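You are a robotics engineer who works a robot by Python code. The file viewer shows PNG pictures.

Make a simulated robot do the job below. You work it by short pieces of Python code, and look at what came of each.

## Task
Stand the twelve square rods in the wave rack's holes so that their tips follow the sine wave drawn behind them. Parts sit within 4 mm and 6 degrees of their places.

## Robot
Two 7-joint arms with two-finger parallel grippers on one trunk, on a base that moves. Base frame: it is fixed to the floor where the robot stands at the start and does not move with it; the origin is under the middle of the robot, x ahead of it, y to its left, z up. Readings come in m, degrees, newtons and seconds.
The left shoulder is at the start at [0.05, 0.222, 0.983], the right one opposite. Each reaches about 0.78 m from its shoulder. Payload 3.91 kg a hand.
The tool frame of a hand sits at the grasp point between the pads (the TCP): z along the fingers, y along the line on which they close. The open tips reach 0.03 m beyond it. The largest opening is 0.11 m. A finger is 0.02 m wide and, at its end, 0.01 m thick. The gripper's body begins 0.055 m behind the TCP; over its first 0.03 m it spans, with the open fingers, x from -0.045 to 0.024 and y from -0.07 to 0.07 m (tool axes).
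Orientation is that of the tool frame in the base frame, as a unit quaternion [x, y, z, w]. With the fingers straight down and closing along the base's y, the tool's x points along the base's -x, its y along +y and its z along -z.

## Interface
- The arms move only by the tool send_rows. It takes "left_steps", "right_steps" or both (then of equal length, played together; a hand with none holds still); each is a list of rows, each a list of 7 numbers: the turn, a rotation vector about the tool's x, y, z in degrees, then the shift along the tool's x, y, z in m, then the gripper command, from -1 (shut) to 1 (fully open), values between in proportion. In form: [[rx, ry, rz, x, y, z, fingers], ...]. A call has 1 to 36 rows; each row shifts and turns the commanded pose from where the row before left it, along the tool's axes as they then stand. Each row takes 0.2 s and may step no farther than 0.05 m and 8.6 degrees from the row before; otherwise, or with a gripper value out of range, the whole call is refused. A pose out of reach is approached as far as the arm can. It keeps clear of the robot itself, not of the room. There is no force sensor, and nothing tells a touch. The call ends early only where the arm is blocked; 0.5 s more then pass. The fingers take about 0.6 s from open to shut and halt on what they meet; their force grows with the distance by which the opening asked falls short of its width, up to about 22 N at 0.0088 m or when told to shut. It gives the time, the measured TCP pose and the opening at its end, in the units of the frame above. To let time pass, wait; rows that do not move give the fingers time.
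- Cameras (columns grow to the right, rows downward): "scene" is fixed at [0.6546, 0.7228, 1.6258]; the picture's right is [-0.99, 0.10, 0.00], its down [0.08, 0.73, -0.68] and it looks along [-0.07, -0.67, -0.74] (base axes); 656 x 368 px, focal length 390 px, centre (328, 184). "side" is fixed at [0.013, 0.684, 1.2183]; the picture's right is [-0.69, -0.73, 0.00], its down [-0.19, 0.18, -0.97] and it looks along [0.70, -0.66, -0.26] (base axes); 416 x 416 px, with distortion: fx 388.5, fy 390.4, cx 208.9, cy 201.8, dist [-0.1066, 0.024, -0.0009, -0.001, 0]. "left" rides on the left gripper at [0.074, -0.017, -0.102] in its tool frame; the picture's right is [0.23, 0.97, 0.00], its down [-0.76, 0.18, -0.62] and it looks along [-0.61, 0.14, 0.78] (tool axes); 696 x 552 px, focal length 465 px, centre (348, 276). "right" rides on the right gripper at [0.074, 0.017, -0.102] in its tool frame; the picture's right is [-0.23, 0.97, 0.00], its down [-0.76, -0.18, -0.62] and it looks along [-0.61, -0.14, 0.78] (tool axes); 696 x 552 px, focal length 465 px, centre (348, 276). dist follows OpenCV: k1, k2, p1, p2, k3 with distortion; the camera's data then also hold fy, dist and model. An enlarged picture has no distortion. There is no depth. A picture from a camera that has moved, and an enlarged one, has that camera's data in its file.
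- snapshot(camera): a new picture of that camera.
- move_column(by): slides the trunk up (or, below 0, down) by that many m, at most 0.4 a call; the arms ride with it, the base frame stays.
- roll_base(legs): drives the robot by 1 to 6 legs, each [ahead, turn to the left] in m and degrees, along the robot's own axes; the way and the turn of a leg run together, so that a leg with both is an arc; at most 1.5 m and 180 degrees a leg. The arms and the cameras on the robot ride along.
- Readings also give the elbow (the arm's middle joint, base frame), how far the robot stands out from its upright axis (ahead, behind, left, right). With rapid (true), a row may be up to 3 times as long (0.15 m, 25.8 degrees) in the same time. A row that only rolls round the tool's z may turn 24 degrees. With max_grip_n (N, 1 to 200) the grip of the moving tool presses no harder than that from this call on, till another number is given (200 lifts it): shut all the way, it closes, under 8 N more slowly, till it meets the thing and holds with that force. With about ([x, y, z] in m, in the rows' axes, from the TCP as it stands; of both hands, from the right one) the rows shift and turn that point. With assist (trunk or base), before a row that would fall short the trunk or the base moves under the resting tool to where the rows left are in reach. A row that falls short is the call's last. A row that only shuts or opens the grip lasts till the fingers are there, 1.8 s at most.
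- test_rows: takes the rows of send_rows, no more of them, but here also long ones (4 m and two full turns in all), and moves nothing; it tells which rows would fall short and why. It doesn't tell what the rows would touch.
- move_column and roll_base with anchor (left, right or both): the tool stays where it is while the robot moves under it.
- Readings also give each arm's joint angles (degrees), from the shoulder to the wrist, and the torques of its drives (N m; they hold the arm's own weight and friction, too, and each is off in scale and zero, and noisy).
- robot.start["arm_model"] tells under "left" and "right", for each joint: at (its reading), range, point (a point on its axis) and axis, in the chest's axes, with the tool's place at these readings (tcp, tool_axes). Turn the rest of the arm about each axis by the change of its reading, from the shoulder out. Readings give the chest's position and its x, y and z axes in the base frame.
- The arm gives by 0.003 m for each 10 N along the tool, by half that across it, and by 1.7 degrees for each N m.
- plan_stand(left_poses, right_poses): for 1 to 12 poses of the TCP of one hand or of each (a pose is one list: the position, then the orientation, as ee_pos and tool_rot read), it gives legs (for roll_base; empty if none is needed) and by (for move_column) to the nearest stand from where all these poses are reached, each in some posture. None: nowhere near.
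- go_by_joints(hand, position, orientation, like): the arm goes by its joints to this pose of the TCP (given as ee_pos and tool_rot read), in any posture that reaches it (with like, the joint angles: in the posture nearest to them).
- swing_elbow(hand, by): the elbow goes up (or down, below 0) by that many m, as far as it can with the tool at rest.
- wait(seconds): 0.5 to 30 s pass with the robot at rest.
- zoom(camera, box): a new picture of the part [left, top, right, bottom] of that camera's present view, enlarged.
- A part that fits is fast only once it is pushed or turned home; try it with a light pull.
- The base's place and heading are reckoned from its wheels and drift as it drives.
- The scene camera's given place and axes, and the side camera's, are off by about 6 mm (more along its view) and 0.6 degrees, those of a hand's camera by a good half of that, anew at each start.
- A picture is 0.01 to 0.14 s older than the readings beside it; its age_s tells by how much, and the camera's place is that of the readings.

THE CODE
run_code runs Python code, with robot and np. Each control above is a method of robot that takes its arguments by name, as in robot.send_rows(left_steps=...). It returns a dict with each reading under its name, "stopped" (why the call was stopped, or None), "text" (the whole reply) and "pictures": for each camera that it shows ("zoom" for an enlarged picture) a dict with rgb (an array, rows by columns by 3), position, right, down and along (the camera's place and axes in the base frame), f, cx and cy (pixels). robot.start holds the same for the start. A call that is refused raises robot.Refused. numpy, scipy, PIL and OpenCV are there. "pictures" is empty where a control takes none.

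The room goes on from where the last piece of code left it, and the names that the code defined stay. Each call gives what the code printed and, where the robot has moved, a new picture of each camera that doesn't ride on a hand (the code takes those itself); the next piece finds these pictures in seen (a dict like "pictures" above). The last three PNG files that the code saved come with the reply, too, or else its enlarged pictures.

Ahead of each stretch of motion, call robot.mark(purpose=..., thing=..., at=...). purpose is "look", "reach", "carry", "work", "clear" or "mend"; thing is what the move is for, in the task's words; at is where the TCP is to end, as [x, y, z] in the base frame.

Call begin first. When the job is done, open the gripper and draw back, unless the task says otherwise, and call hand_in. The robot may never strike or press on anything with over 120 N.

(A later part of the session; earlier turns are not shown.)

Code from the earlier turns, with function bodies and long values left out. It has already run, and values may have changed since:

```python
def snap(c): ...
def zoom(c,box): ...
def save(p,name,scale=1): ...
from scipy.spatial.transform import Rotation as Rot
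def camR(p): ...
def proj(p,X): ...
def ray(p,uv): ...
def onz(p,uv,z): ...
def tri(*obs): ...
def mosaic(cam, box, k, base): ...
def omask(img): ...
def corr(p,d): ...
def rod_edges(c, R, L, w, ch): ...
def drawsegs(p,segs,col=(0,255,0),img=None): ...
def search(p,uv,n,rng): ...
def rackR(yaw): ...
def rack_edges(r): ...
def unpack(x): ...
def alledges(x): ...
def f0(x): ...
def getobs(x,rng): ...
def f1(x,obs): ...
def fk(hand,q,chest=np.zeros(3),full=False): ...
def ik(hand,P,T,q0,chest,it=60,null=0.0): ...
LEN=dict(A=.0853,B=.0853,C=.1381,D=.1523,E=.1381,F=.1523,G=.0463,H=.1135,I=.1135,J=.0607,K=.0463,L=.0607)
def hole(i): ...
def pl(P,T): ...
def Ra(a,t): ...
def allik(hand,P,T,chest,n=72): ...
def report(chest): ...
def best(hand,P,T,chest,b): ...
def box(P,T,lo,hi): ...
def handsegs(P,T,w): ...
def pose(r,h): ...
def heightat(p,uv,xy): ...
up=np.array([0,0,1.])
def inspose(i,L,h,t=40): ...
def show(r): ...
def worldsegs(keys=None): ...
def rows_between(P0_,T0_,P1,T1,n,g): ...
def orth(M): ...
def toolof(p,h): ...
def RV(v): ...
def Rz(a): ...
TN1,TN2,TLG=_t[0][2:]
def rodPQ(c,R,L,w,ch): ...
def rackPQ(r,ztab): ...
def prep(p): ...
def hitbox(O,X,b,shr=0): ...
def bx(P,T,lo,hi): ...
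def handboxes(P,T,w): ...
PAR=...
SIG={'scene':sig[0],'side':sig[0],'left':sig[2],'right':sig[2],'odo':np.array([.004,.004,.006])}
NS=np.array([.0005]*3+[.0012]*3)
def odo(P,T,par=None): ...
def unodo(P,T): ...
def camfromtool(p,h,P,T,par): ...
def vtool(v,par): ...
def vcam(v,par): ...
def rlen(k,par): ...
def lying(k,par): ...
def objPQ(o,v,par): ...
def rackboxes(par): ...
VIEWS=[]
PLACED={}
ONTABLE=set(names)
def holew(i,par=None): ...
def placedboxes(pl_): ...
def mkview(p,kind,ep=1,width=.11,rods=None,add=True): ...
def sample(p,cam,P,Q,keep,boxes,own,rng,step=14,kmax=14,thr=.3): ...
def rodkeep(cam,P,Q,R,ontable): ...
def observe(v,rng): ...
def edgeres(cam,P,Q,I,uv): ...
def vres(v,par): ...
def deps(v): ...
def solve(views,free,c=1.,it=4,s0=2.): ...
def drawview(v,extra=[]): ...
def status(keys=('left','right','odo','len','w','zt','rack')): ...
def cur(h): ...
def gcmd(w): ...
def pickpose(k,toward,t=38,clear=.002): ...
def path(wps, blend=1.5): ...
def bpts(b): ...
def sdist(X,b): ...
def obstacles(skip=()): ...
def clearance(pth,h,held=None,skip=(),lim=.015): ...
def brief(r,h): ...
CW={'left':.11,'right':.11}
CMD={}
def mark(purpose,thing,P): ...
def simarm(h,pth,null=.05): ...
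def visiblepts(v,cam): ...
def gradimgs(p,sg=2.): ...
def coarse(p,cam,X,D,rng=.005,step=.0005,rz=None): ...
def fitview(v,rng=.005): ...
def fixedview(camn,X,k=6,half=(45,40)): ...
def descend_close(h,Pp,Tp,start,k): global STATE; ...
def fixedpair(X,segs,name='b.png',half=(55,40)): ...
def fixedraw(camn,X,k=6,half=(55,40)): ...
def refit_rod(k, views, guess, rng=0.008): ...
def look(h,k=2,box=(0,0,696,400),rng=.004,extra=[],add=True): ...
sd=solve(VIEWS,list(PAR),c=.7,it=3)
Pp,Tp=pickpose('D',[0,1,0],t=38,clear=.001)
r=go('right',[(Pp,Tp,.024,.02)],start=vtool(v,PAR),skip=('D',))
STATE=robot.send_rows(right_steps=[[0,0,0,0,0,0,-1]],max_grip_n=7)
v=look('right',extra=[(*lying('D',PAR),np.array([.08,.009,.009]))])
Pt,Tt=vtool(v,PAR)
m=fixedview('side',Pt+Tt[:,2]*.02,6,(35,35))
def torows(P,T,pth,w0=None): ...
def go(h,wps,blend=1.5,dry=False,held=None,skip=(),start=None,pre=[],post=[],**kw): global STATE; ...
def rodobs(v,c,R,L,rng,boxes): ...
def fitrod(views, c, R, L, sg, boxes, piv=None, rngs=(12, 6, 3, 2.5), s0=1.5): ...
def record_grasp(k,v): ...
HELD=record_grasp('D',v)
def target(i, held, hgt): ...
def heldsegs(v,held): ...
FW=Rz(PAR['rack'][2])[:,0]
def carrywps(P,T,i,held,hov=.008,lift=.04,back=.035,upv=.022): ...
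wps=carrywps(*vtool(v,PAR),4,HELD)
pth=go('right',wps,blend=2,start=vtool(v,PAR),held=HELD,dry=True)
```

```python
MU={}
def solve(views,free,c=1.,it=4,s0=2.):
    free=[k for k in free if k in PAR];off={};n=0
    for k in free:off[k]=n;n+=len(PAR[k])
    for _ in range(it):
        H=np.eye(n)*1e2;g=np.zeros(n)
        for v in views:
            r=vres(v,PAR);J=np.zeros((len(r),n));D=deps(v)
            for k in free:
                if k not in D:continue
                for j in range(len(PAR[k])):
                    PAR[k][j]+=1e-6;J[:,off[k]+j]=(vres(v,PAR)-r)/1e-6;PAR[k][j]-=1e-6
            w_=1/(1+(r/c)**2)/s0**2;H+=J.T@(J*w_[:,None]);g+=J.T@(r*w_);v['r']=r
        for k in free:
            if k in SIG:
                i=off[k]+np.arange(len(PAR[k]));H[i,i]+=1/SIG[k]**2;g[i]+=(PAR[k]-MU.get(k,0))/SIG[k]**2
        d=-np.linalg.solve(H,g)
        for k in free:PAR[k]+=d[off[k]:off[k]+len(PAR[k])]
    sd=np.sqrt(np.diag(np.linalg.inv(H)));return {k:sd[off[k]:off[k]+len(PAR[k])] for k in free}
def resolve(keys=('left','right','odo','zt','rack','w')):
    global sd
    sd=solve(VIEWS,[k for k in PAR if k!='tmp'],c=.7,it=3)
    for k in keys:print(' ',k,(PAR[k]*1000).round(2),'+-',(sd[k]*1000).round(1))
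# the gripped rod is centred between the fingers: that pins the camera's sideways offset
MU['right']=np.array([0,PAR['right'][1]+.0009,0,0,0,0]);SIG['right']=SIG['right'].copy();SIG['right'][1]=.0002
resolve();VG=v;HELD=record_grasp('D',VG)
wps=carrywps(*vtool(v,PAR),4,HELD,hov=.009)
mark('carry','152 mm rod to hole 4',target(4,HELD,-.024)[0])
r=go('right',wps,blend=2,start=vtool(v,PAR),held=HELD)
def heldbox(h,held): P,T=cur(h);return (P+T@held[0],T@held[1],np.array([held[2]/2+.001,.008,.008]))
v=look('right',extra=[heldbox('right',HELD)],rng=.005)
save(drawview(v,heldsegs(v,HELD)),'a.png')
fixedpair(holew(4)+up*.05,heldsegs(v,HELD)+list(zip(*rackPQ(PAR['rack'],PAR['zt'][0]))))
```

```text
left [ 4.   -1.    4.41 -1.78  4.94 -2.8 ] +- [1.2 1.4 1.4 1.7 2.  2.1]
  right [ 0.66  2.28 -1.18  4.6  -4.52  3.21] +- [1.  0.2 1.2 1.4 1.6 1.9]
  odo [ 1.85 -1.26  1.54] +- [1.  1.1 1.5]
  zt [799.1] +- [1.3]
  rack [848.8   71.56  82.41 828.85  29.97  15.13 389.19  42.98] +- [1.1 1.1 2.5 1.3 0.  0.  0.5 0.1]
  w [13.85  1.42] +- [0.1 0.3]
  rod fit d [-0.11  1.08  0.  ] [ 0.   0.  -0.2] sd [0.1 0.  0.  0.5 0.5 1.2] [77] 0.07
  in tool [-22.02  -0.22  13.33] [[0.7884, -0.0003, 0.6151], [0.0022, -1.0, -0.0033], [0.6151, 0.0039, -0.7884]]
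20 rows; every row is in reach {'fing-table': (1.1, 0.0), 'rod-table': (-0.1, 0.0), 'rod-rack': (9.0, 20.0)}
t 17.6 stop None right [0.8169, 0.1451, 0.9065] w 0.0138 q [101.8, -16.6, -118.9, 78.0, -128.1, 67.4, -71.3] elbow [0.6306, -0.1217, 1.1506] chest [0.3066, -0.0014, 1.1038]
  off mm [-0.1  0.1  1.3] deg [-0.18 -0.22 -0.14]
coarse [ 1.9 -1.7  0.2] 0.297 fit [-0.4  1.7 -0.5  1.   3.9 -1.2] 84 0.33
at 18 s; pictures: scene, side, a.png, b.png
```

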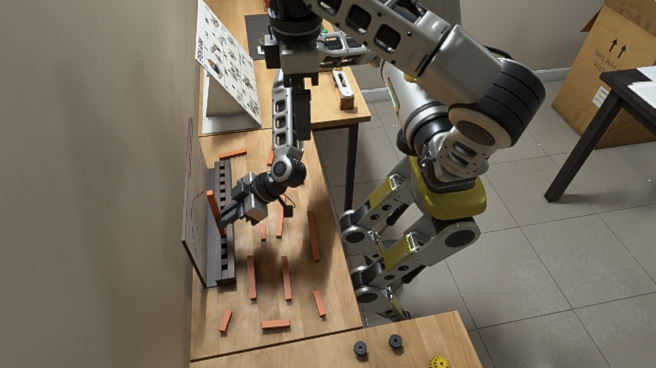

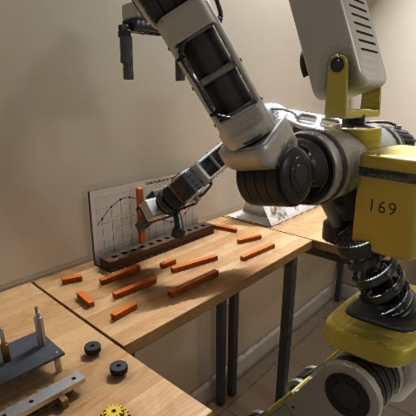

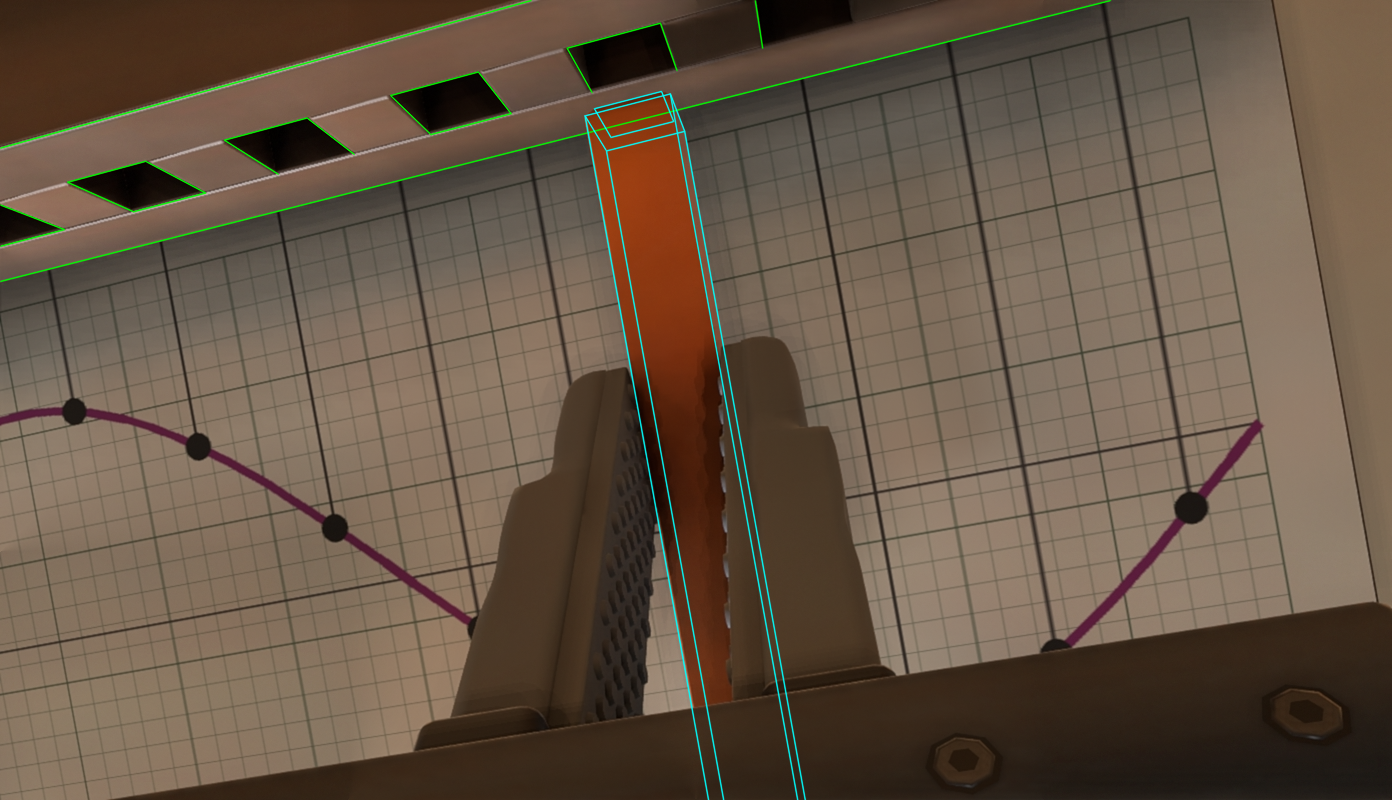

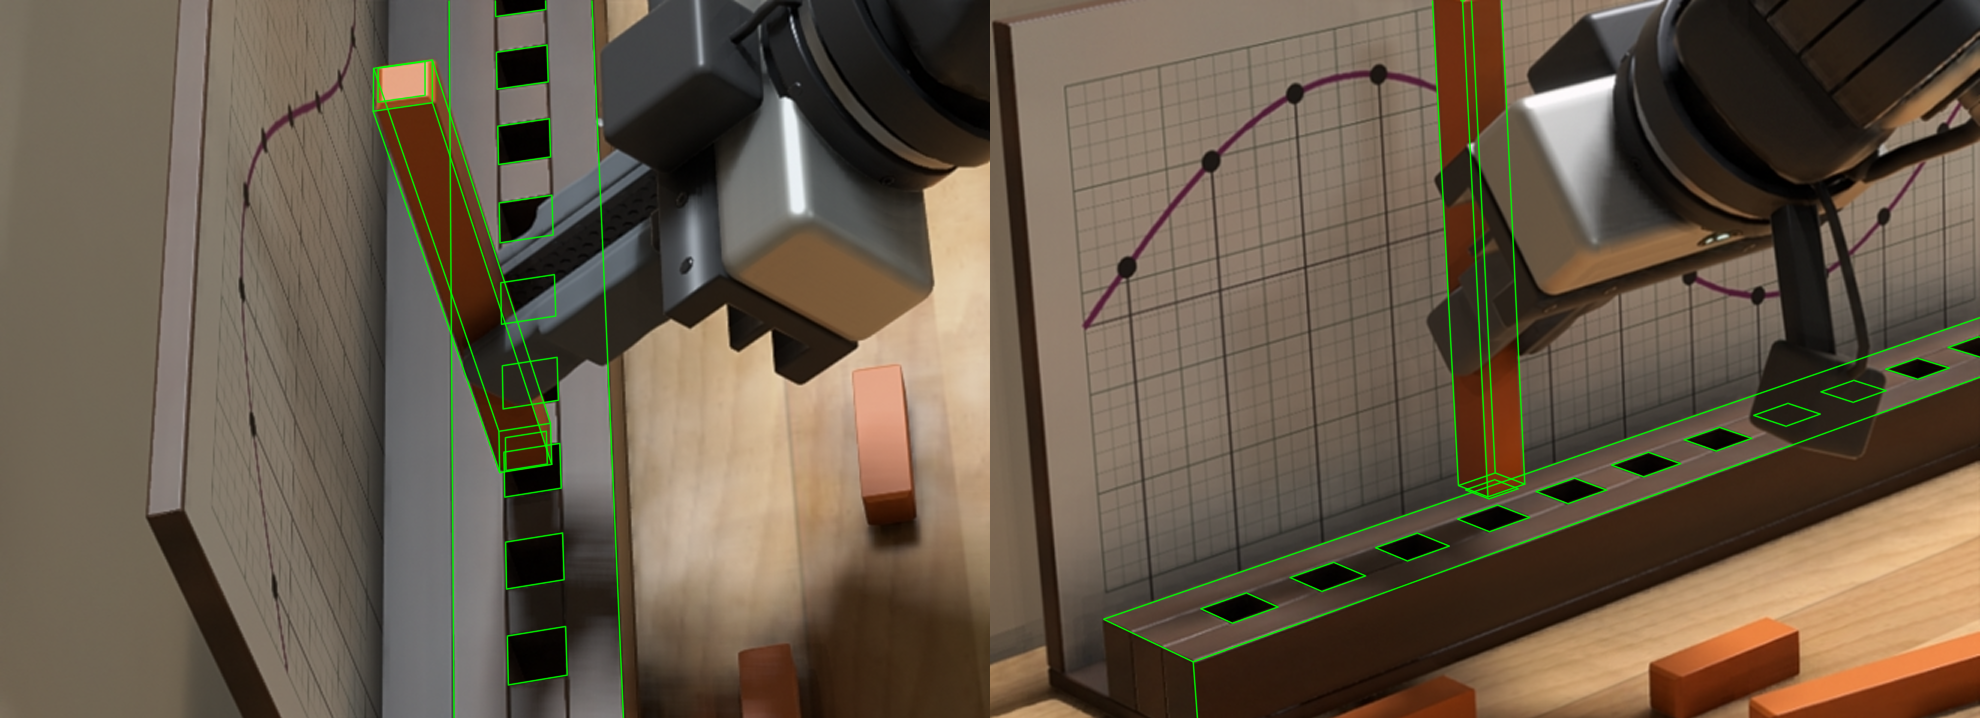

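```python
resolve();HELD=record_grasp('D',VG)
def report_rod(c,R,L,i,tag=''):
    Rk=Rz(PAR['rack'][2]);b=c+R[:,0]*L/2;f=Rk[:,0];Rt=np.c_[-up,np.cross(-f,-up),-f]
    e=np.degrees(Rot.from_matrix(R@Rt.T).as_rotvec())@Rk;o=(b-holew(i))@Rk*1000
    print(' ',tag,'bottom rel hole (fwd,left,up)',o.round(2),'tilt',e.round(2));return o,e
def measure(h,v,i,held,fixed=True):
    Pt,Tt=vtool(v,PAR);c,R,L=Pt+Tt@held[0],Tt@held[1],held[2];hb=handboxes(Pt,Tt,.014)+placedboxes(PLACED)
    hb2=hb+[bx(Pt,Tt,[-.045,-.045,-.26],[.045,.045,-.1]),bx(Pt,Tt,[.03,-.04,-.14],[.11,.04,-.09])]
    report_rod(c,R,L,i,'predicted');piv=Pt+Tt@[-.004,0,.024]
    sg=np.array([.0005,.0002,.0002,.002,.012,.004])
    c1,R1=fitrod([v],c,R,L,sg,hb,piv,rngs=(8,4,2.5));report_rod(c1,R1,L,i,'hand cam')
    if not fixed:return c1,R1
    fv=[mkview(fixedraw(cn,c,6,(36,42)),cn,add=False) for cn in('scene','side')]
    c2,R2=fitrod(fv,c1,R1,L,np.array([.001,.001,.001,.003,.012,.012]),hb2,piv,rngs=(4,2.5));report_rod(c2,R2,L,i,'fixed cams')
    ims=[drawsegs(vcam(w_,PAR),zip(*rodPQ(c2,R2,L,*PAR['w'])),img=w_['p']['rgb'].copy()) for w_ in fv];hh=min(m.shape[0] for m in ims)
    save(np.hstack([m[:hh] for m in ims]),'b.png',1.5)
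    return (c1,R1),(c2,R2)
m1,m2=measure('right',v,4,HELD)
```

```text
left [ 3.74 -1.62  4.12 -1.67  4.52 -1.73] +- [1.1 1.2 1.1 1.7 2.  1.9]
  right [ 0.45  2.3  -2.19  4.88 -3.86  4.69] +- [0.4 0.2 0.6 1.1 1.3 1.5]
  odo [ 1.48 -1.4   1.77] +- [0.9 1.  1.5]
  zt [800.14] +- [0.5]
  rack [848.41  70.54  81.54 829.89  29.93  15.09 388.8   42.94] +- [1.  1.  2.2 0.5 0.  0.  0.5 0.1]
  w [13.84  1.42] +- [0.1 0.3]
  rod fit d [-0.11  1.09 -0.  ] [-0.   0.  -0.2] sd [0.1 0.  0.  0.5 0.5 1.2] [73] 0.07
  in tool [-22.02  -0.33  12.14] [[0.7884, 0.0004, 0.6151], [0.003, -1.0, -0.0032], [0.6151, 0.0044, -0.7884]]
  predicted bottom rel hole (fwd,left,up) [-0.27  0.15  9.33] tilt [-0.08 -0.17  0.12]
  rod fit d [ 0.06 -0.18 -0.07] [-0.    0.01  0.11] sd [0.2 0.1 0.2 2.  8.9 1.7] [78] 0.18
  hand cam bottom rel hole (fwd,left,up) [-0.19  0.22  9.28] tilt [-0.19 -0.18  0.12]
  rod fit d [-0.14 -0.19  0.05] [0.   0.08 0.03] sd [0.3 0.2 0.1 2.9 1.9 2.9] [66, 51] 0.27
  fixed cams bottom rel hole (fwd,left,up) [-0.17  0.38  9.42] tilt [-0.23 -0.26  0.12]
at 18 s; pictures: b.png
```

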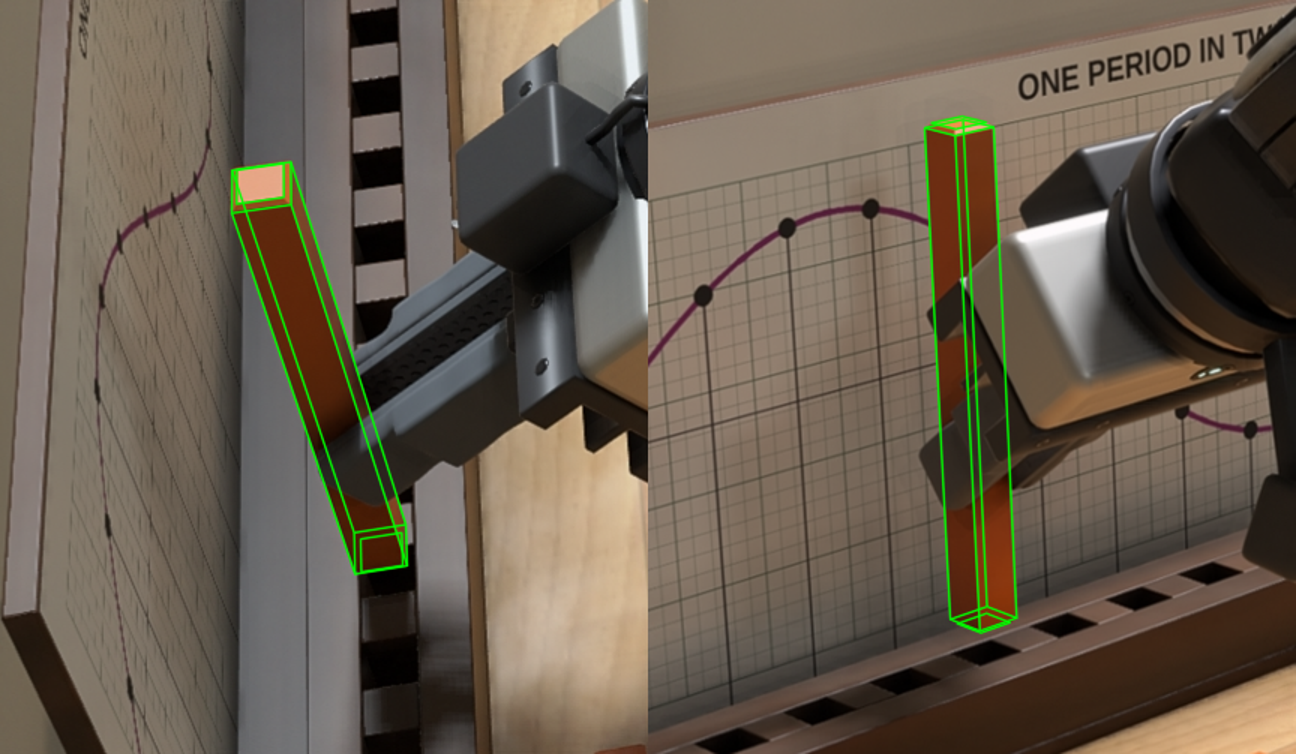

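```python
def insert(h,v,i,cR,L,depth=.0236):
    Pt,Tt=vtool(v,PAR);held=(Tt.T@(cR[0]-Pt),Tt.T@cR[1],L);tq0=np.array(STATE[h+'_joint torques'])
    Pa,Ta=target(i,held,.003);Pb,Tb=target(i,held,-depth)
    r=go(h,[(Pa,Ta,0.,.007),(Pb,Tb,0.,.01)],blend=1,start=(Pt,Tt),held=held)
    q=np.array(STATE[h+'_joint angles']);p_,t_,ax,pt=fk(h,q,np.array(STATE['chest position']),True);J=np.cross(ax,p_-pt)
    print('  force by arm',np.linalg.lstsq(J,np.array(STATE[h+'_joint torques'])-tq0,rcond=None)[0].round(1))
    return held
HELD=insert('right',v,4,m2,HELD[2])
v=look('right',extra=[heldbox('right',HELD)],rng=.003,add=False)
save(drawview(v,heldsegs(v,HELD)),'a.png')
Pt,Tt=vtool(v,PAR);report_rod(Pt+Tt@HELD[0],Tt@HELD[1],HELD[2],4)
fixedpair(holew(4)+up*.06,heldsegs(v,HELD),half=(45,45))
```

```text
5 rows; every row is in reach {'rod-rack': (-14.9, 3.5), 'rod-table': (6.2, 5.0)}
t 19.1 stop None right [0.8161, 0.1458, 0.8738] w 0.0138 q [96.4, -16.9, -119.8, 76.1, -133.1, 67.8, -70.3] elbow [0.6323, -0.1216, 1.1232] chest [0.3057, 0.0015, 1.1026]
  off mm [-2.   2.1  1. ] deg [-0.16 -0.42 -0.03]
  force by arm [-1.1  1.4 -2.2]
coarse [-0.9  1.6 -0.2] 0.292 fit [ 0.7 -1.7  0.1 -0.4  0.8  0.5] 112 0.17
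   bottom rel hole (fwd,left,up) [ -0.45   0.1  -23.52] tilt [-0.23 -0.45 -0.  ]
at 19 s; pictures: scene, side, a.png, b.png
```

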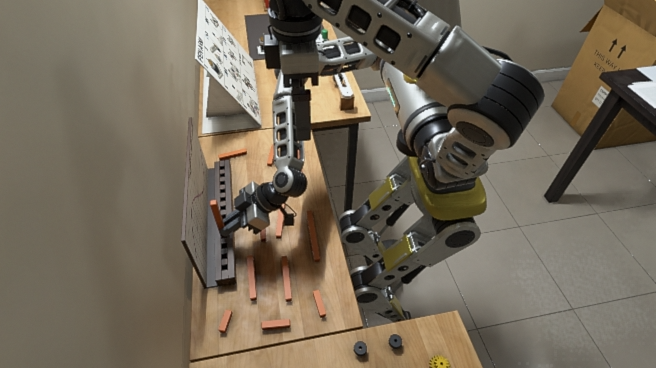

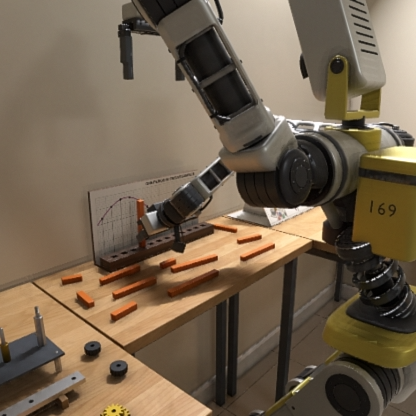

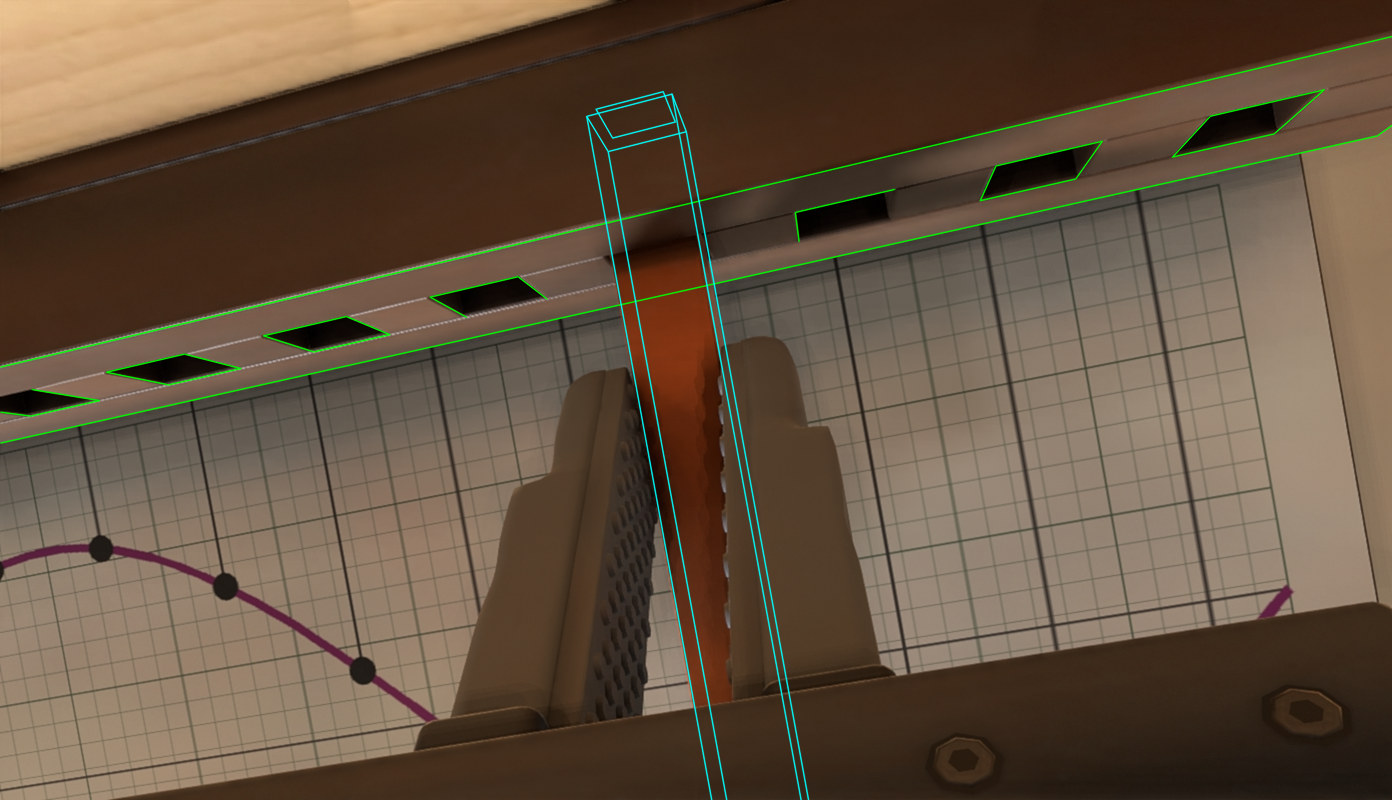

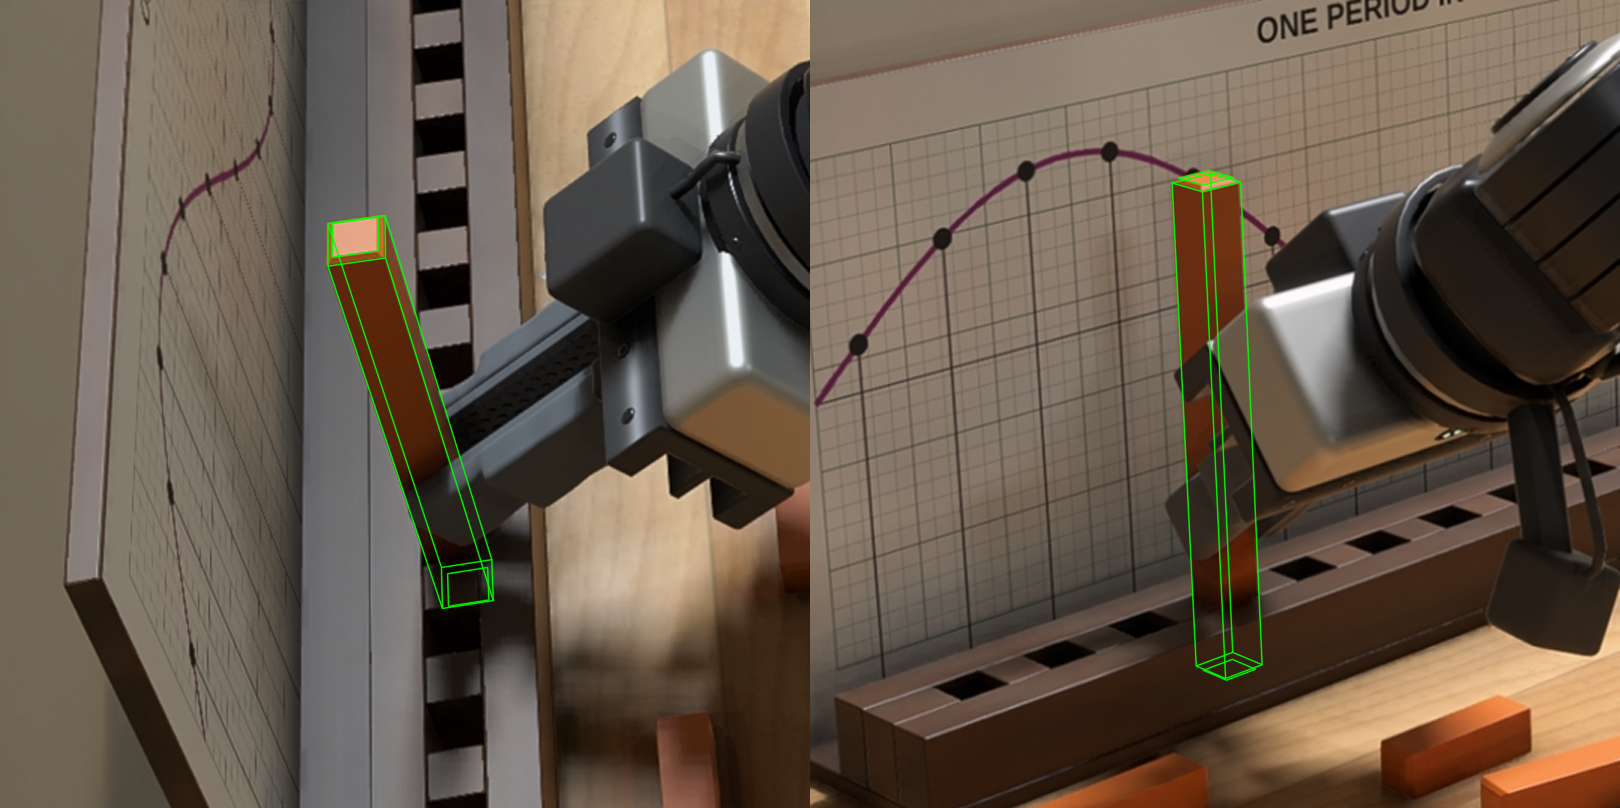

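```python
NS[:3]=.0009
for k_ in SIG:
    if k_.startswith('v'):SIG[k_]=NS
def release(h,v,i,k,dist=.04):
    Pt,Tt=vtool(v,PAR);Pr=Pt-Tt[:,2]*dist;PLACED[i]=k
    mark('clear',f'{LEN[k]*1000:.0f} mm rod in hole {i}',Pr);CW[h]=.0205
    go(h,[(Pr,Tt,.0205,.025)],blend=1,start=(Pt,Tt),pre=[[0,0,0,0,0,0,gcmd(.0205)]],skip=(k,))
    return Pr,Tt
def reach(h,start,k,toward,i,t=38,via=[],hov=.022,dry=False):
    Pp,Tp=pickpose(k,toward,t,.001)
    rv=Rot.from_matrix(start[1].T@Tp).as_rotvec()
    wps=via+[(Pp+up*(hov+.03),Tp,.028),(Pp+up*hov,Tp,.028,.025)]
    if dry:return go(h,wps,blend=2,start=start,dry=True)
    mark('reach',f'{LEN[k]*1000:.0f} mm rod for hole {i}',Pp)
    go(h,wps,blend=2,start=start)
    v=look(h);save(drawview(v,handsegs(*vtool(v,PAR),STATE[h+'_width'])[:24]+list(zip(*objPQ(k,v,PAR)))),'a.png');return v
st=release('right',v,4,'D')
pth=reach('right',st,'C',[0,1,0],5,dry=True);simarm('right',pth[::2])
fixedpair(holew(4)+up*.06,[],half=(45,45))
```

```text
4 rows; every row is in reach {}
t 20.6 stop None right [0.7857, 0.1416, 0.8976] w 0.0205 q [99.2, -14.8, -115.5, 84.8, -132.3, 74.1, -68.7] elbow [0.6348, -0.1289, 1.1403] chest [0.3074, 0.0, 1.1035]
  off mm [ 0.2 -0.1  0.5] deg [ 0.01  0.41 -0.03]
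19 rows; every row is in reach {'fing-C': (11.5, 19.0)}
[  98.  -13. -114.   86. -133.   75.  -68.] 0.0 [ 0.64 -0.14  1.14]
[  97.   -7. -110.   92. -128.   77.  -61.] 0.0 [ 0.65 -0.17  1.13]
[  96.    1. -106.   99. -122.   77.  -53.] 0.0 [ 0.65 -0.21  1.13]
[  94.    9. -102.  105. -117.   76.  -45.] 0.0 [ 0.65 -0.25  1.12]
[  92.   18.  -99.  111. -112.   73.  -38.] 0.0 [ 0.65 -0.3   1.11]
[  88.   28.  -95.  117. -107.   69.  -33.] 0.0 [ 0.63 -0.35  1.09]
[  83.   39.  -92.  122. -101.   64.  -29.] 0.0 [ 0.6  -0.39  1.07]
[ 78.  50. -88. 126. -94.  58. -28.] 0.0 [ 0.56 -0.44  1.06]
[ 71.  59. -86. 127. -88.  52. -29.] 0.0 [ 0.52 -0.47  1.05]
[ 68.  59. -87. 126. -90.  50. -31.] 0.0 [ 0.51 -0.47  1.04]
at 21 s; pictures: scene, side, b.png
```

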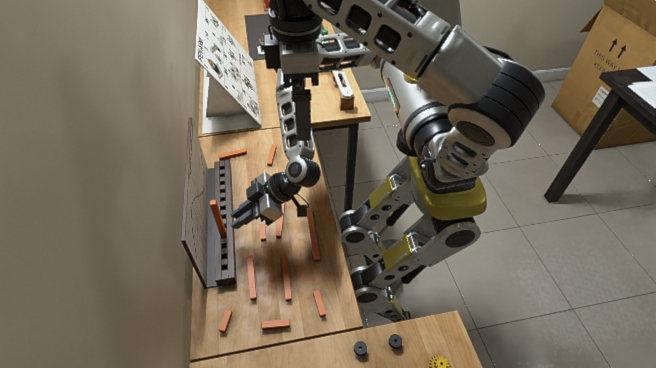

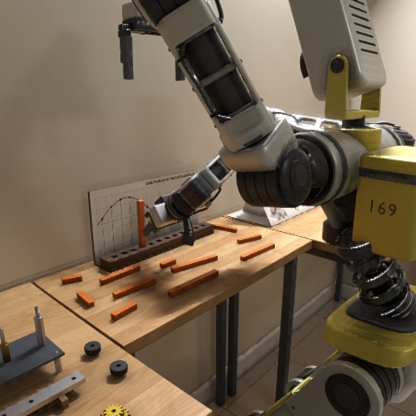

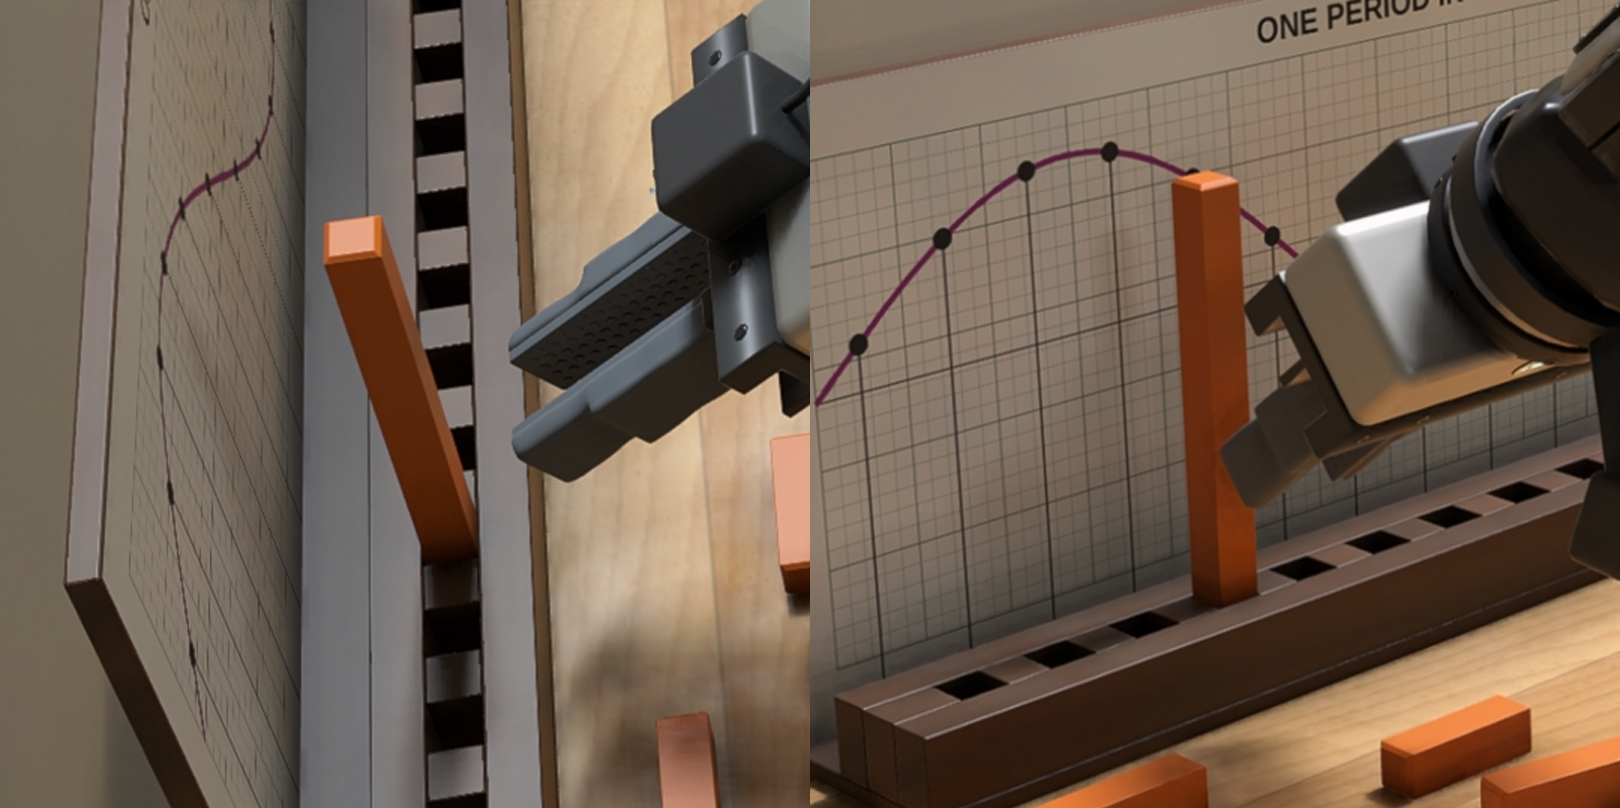

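```python
v=reach('right',st,'C',[0,1,0],5)
Pp,Tp=pickpose('C',[0,1,0],38,.001);print(((Pp-vtool(v,PAR)[0])*1000).round(1))
```

```text
19 rows; every row is in reach {'fing-C': (11.5, 19.0)}
t 24.8 stop None right [0.6379, -0.0925, 0.8529] w 0.0277 q [69.5, 58.8, -89.7, 125.8, -89.9, 48.1, -30.9] elbow [0.5173, -0.466, 1.0471] chest [0.3067, 0.0011, 1.1071]
  off mm [-0.2  1.1 -0. ] deg [0.12 0.22 0.25]
coarse [ 0.2 -0.   1. ] 0.3 fit [ 0.1 -0.1 -0.1 -0.1 -0.  -0.9] 12 0.22
[  0.5  -1.4 -21.9]
at 25 s; pictures: scene, side, a.png
```

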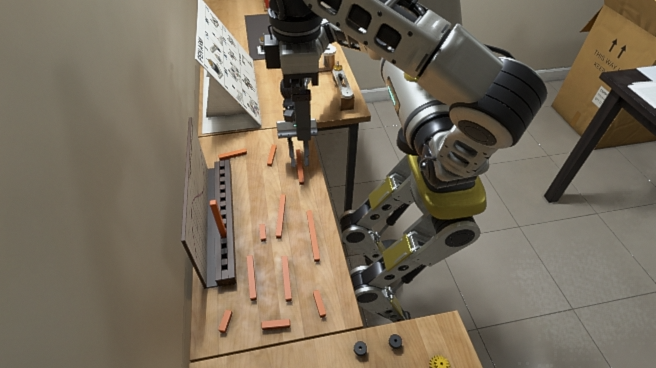

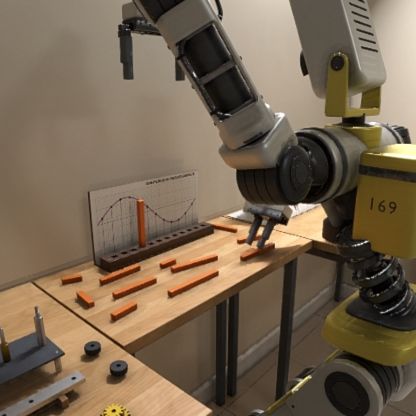

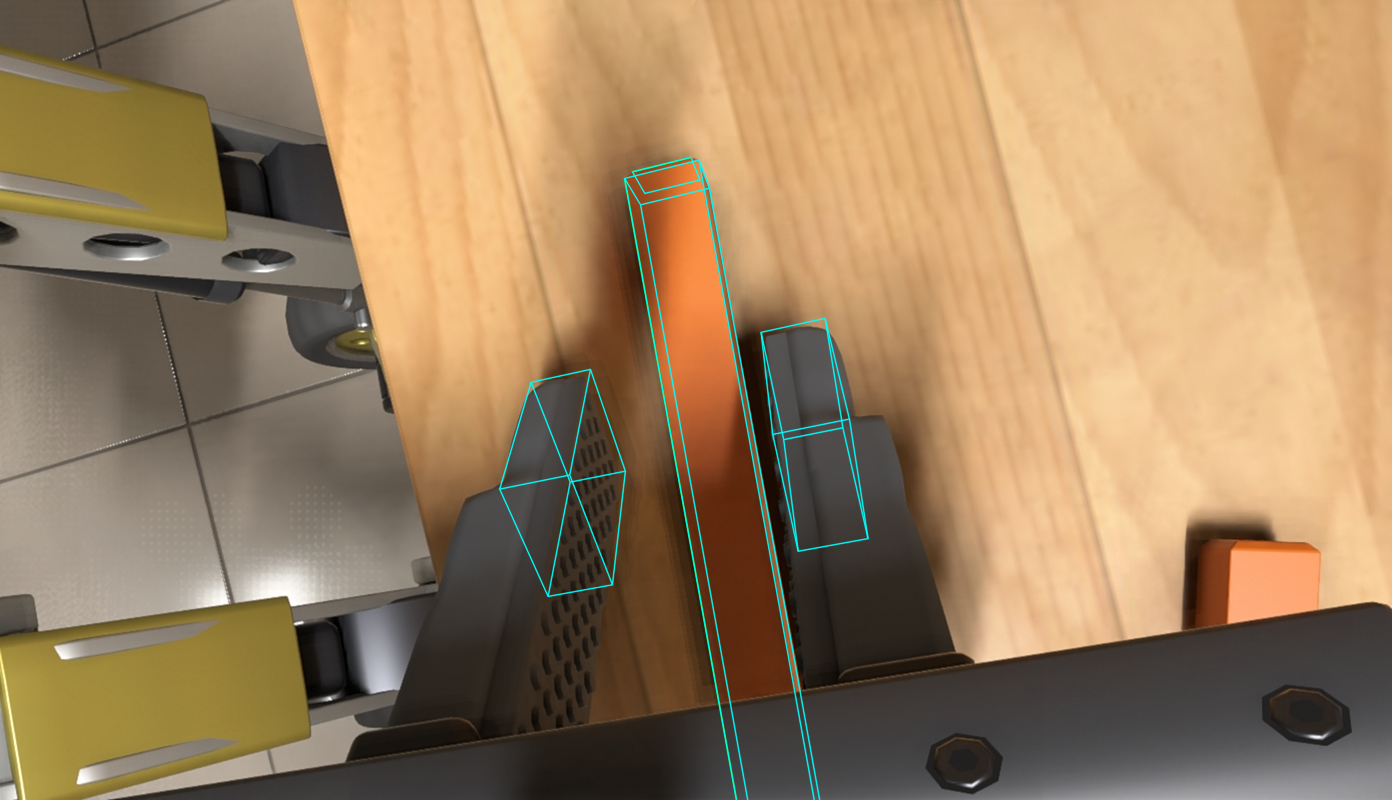

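```python
_rodkeep=rodkeep
def rodkeep(cam,P,Q,R,ontable):
    vv=cam['position']-(P+Q)/2;vv/=np.linalg.norm(vv,axis=1)[:,None];n1=TN1@R.T;n2=TN2@R.T
    a=(vv*n1).sum(1);b=(vv*n2).sum(1);mn=np.minimum(a,b);mx=np.maximum(a,b)
    keep=(mx>.12)&((mn<-.02)|(TLG&(mn>.2)))
    if np.linalg.norm(cam['position']-P.mean(0))<.25: keep|=TLG&(mx>.5)
    if ontable: keep&=np.minimum(n1[:,2],n2[:,2])>-.5
    return keep
def record_grasp(k,v):
    Pt,Tt=vtool(v,PAR);c,R=lying(k,PAR)
    if R[:,0]@Tt[:,0]<0:R=R@np.diag([-1,-1,1.])
    L=rlen(k,PAR);c,R=fitrod([v],c,R,L,np.array([.002,.002,.0006,.002,.002,.02]),handboxes(Pt,Tt,.014),piv=Pt+Tt@[-.004,0,.024])
    held=(Tt.T@(c-Pt),Tt.T@R,L);print('  in tool',(held[0]*1000).round(2),held[1][:,0].round(4),'axis off',((held[0]-[-.01,0,.03])@held[1][:,2]*1000).round(2),'apex from foot',((held[0]-[-.01,0,.03])@held[1][:,0]*1000+L*500).round(2));return held
def look(h,k=2,box=(0,0,696,400),rng=.004,extra=[],add=True):
    p=snap(h);v=mkview(mosaic(h,list(box),k,p),h,width=STATE[h+'_width'],add=add);v['extra']=extra
    try: fitview(v,rng)
    except Exception as e:
        print('no features');PAR[v['id']][:]=0;v['obs']={}
    return v
def grasp(h,v,k,toward,t=38):
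    Pp,Tp=pickpose(k,toward,t,.001);w_=CW[h]
    go(h,[(Pp,Tp,w_,.018)],start=vtool(v,PAR),skip=(k,),post=[[0,0,0,0,0,0,gcmd(w_)],[0,0,0,0,0,0,-1]],max_grip_n=7);CW[h]=0.
    ONTABLE.discard(k)
    v=look(h,extra=[(*lying(k,PAR),np.array([.08,.009,.009]))],rng=.003)
    if len(v.get('r',[]))<25:
        VIEWS.remove(v);PAR[v['id']][:]=0;P,T=unodo(Pp,Tp);v['tool']=(P,T);v['obs']={};v['id']='tmp2';PAR['tmp2']=np.zeros(6)
    held=record_grasp(k,v);save(drawview(v,heldsegs(v,held)),'a.png')
    assert .0125<STATE[h+'_width']<.015
    return v,held
def carry(h,v,k,i,held,dry=False,**kw):
    wps=carrywps(*vtool(v,PAR),i,held,**kw)
    if dry:return go(h,wps,blend=2,start=vtool(v,PAR),held=held,dry=True)
    mark('carry',f'{LEN[k]*1000:.0f} mm rod to hole {i}',target(i,held,-.024)[0])
    go(h,wps,blend=2,start=vtool(v,PAR),held=held)
    v=look(h,extra=[heldbox(h,held)],rng=.005);save(drawview(v,heldsegs(v,held)),'a.png');return v
VG,HELD=grasp('right',v,'C',[0,1,0])
pth=carry('right',VG,'C',5,HELD,dry=True)
```

```text
5 rows; every row is in reach {'fing-table': (1.0, 3.0)}
t 27.0 stop None right [0.6392, -0.0953, 0.8318] w 0.0138 q [66.8, 58.3, -90.9, 123.8, -91.9, 45.9, -32.6] elbow [0.5112, -0.4666, 1.0369] chest [0.3067, 0.0011, 1.107]
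  off mm [ 1.1 -1.7  0.9] deg [ 0.12  0.18 -0.11]
coarse [-1.1 -0.2  3.2] 0.3 fit [0. 0. 0. 0. 0. 0.] 0 nan
Traceback (most recent call last):
  File "code32", line 37, in <module>
    VG,HELD=grasp('right',v,'C',[0,1,0])
            ~~~~~^^^^^^^^^^^^^^^^^^^^^^^
  File "code32", line 27, in grasp
    VIEWS.remove(v);PAR[v['id']][:]=0;P,T=unodo(Pp,Tp);v['tool']=(P,T);v['obs']={};v['id']='tmp2';PAR['tmp2']=np.zeros(6)
    ~~~~~~~~~~~~^^^
ValueError: The truth value of an array with more than one element is ambiguous. Use a.any() or a.all()
at 27 s; pictures: scene, side, 265_zoom.png, 266_zoom.png, 267_zoom.png
```

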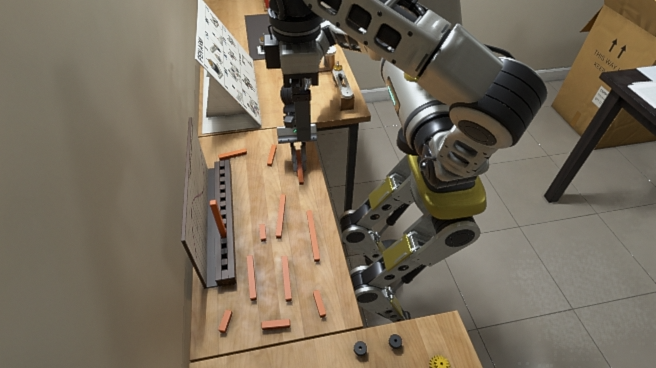

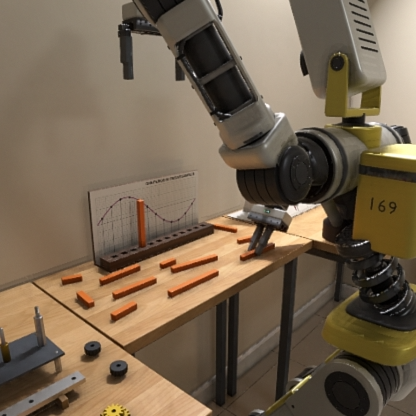

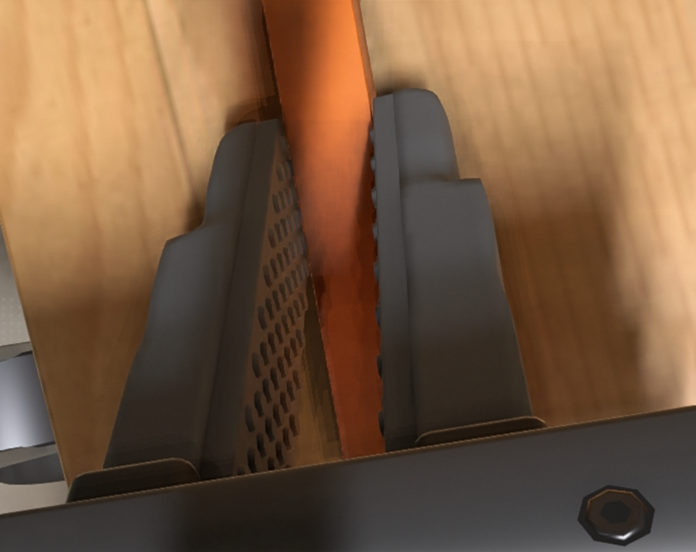

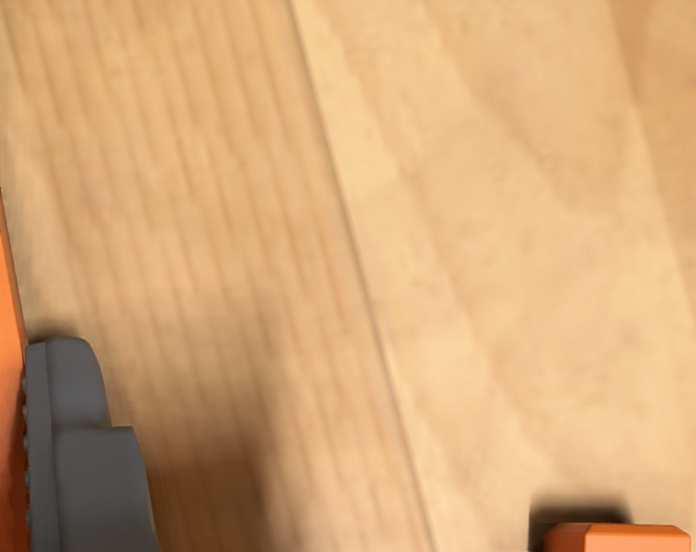

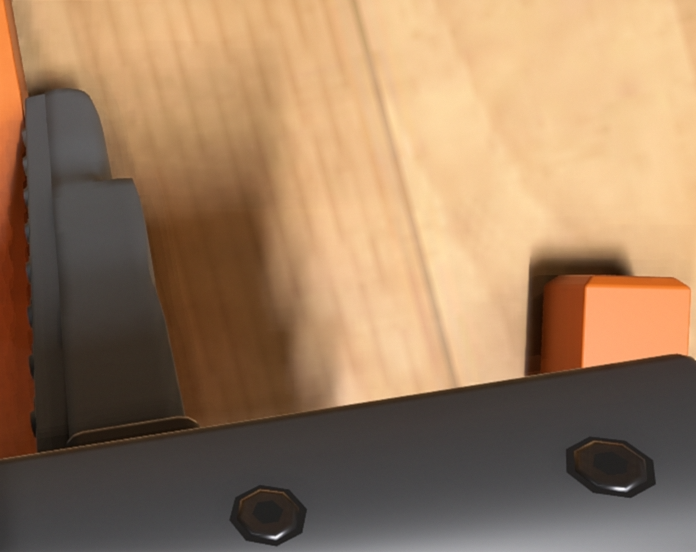

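```python
def fixgraspview(v,Pp,Tp):
    if len(v.get('r',[]))<25:
        assert VIEWS[-1] is v;VIEWS.pop();del PAR[v['id']];v['tool']=unodo(Pp,Tp);v['obs']={};v['id']='tmp2';PAR['tmp2']=np.zeros(6)
def grasp(h,v,k,toward,t=38):
    Pp,Tp=pickpose(k,toward,t,.001);w_=CW[h]
    go(h,[(Pp,Tp,w_,.018)],start=vtool(v,PAR),skip=(k,),post=[[0,0,0,0,0,0,gcmd(w_)],[0,0,0,0,0,0,-1]],max_grip_n=7);CW[h]=0.
    ONTABLE.discard(k)
    v=look(h,extra=[(*lying(k,PAR),np.array([.08,.009,.009]))],rng=.003);fixgraspview(v,Pp,Tp)
    held=record_grasp(k,v);save(drawview(v,heldsegs(v,held)),'c.png')
    assert .0125<STATE[h+'_width']<.015
    return v,held
VG=VIEWS[-1];fixgraspview(VG,*pickpose('C',[0,1,0],38,.001));HELD=record_grasp('C',VG)
pth=carry('right',VG,'C',5,HELD,dry=True)
v=carry('right',VG,'C',5,HELD)
m1,m2=measure('right',v,5,HELD)
```

```text
rod fit d [0.99 0.31 0.15] [ 0.  -0.  -0.4] sd [0.3 0.1 0.5 2.  2.  2.4] [32] 0.16
  in tool [-15.9   -0.41  17.69] [0.788  0.007  0.6156] axis off 6.07 apex from foot 56.99
21 rows; every row is in reach {'fing-table': (1.0, 0.0), 'rod-table': (0.1, 0.0), 'fing-in4': (5.0, 21.0), 'rod-rack': (8.0, 21.0), 'rod-in4': (14.9, 21.0)}
21 rows; every row is in reach {'fing-table': (1.0, 0.0), 'rod-table': (0.1, 0.0), 'fing-in4': (5.0, 21.0), 'rod-rack': (8.0, 21.0), 'rod-in4': (14.9, 21.0)}
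t 31.7 stop None right [0.8205, 0.1133, 0.9059] w 0.0138 q [98.6, -8.7, -114.5, 84.5, -133.7, 70.9, -73.8] elbow [0.6449, -0.1592, 1.1387] chest [0.3062, -0.0002, 1.1024]
  off mm [ 0.7 -0.9  0.4] deg [-0.04  0.43 -0.31]
coarse [ 0.1  1.1 -0.3] 0.291 fit [ 1.6 -1.6 -0.  -0.6  4.3  0. ] 88 0.39
  predicted bottom rel hole (fwd,left,up) [ 0.72 -1.78  7.19] tilt [ 0.    0.65 -0.22]
  rod fit d [ 0.68 -0.17  0.01] [ 0.   -0.58  0.07] sd [0.3 0.1 0.2 2.  9.7 2.2] [28] 0.22
  hand cam bottom rel hole (fwd,left,up) [ 0.14 -1.68  6.5 ] tilt [-0.06  1.23 -0.22]
  rod fit d [-0.56 -0.01  0.28] [-0.01  1.1   0.04] sd [0.3 0.2 0.1 2.9 2.5 3.9] [35, 46] 0.17
  fixed cams bottom rel hole (fwd,left,up) [ 0.96 -1.71  7.1 ] tilt [-0.1   0.13 -0.21]
at 32 s; pictures: scene, side, a.png, b.png
```

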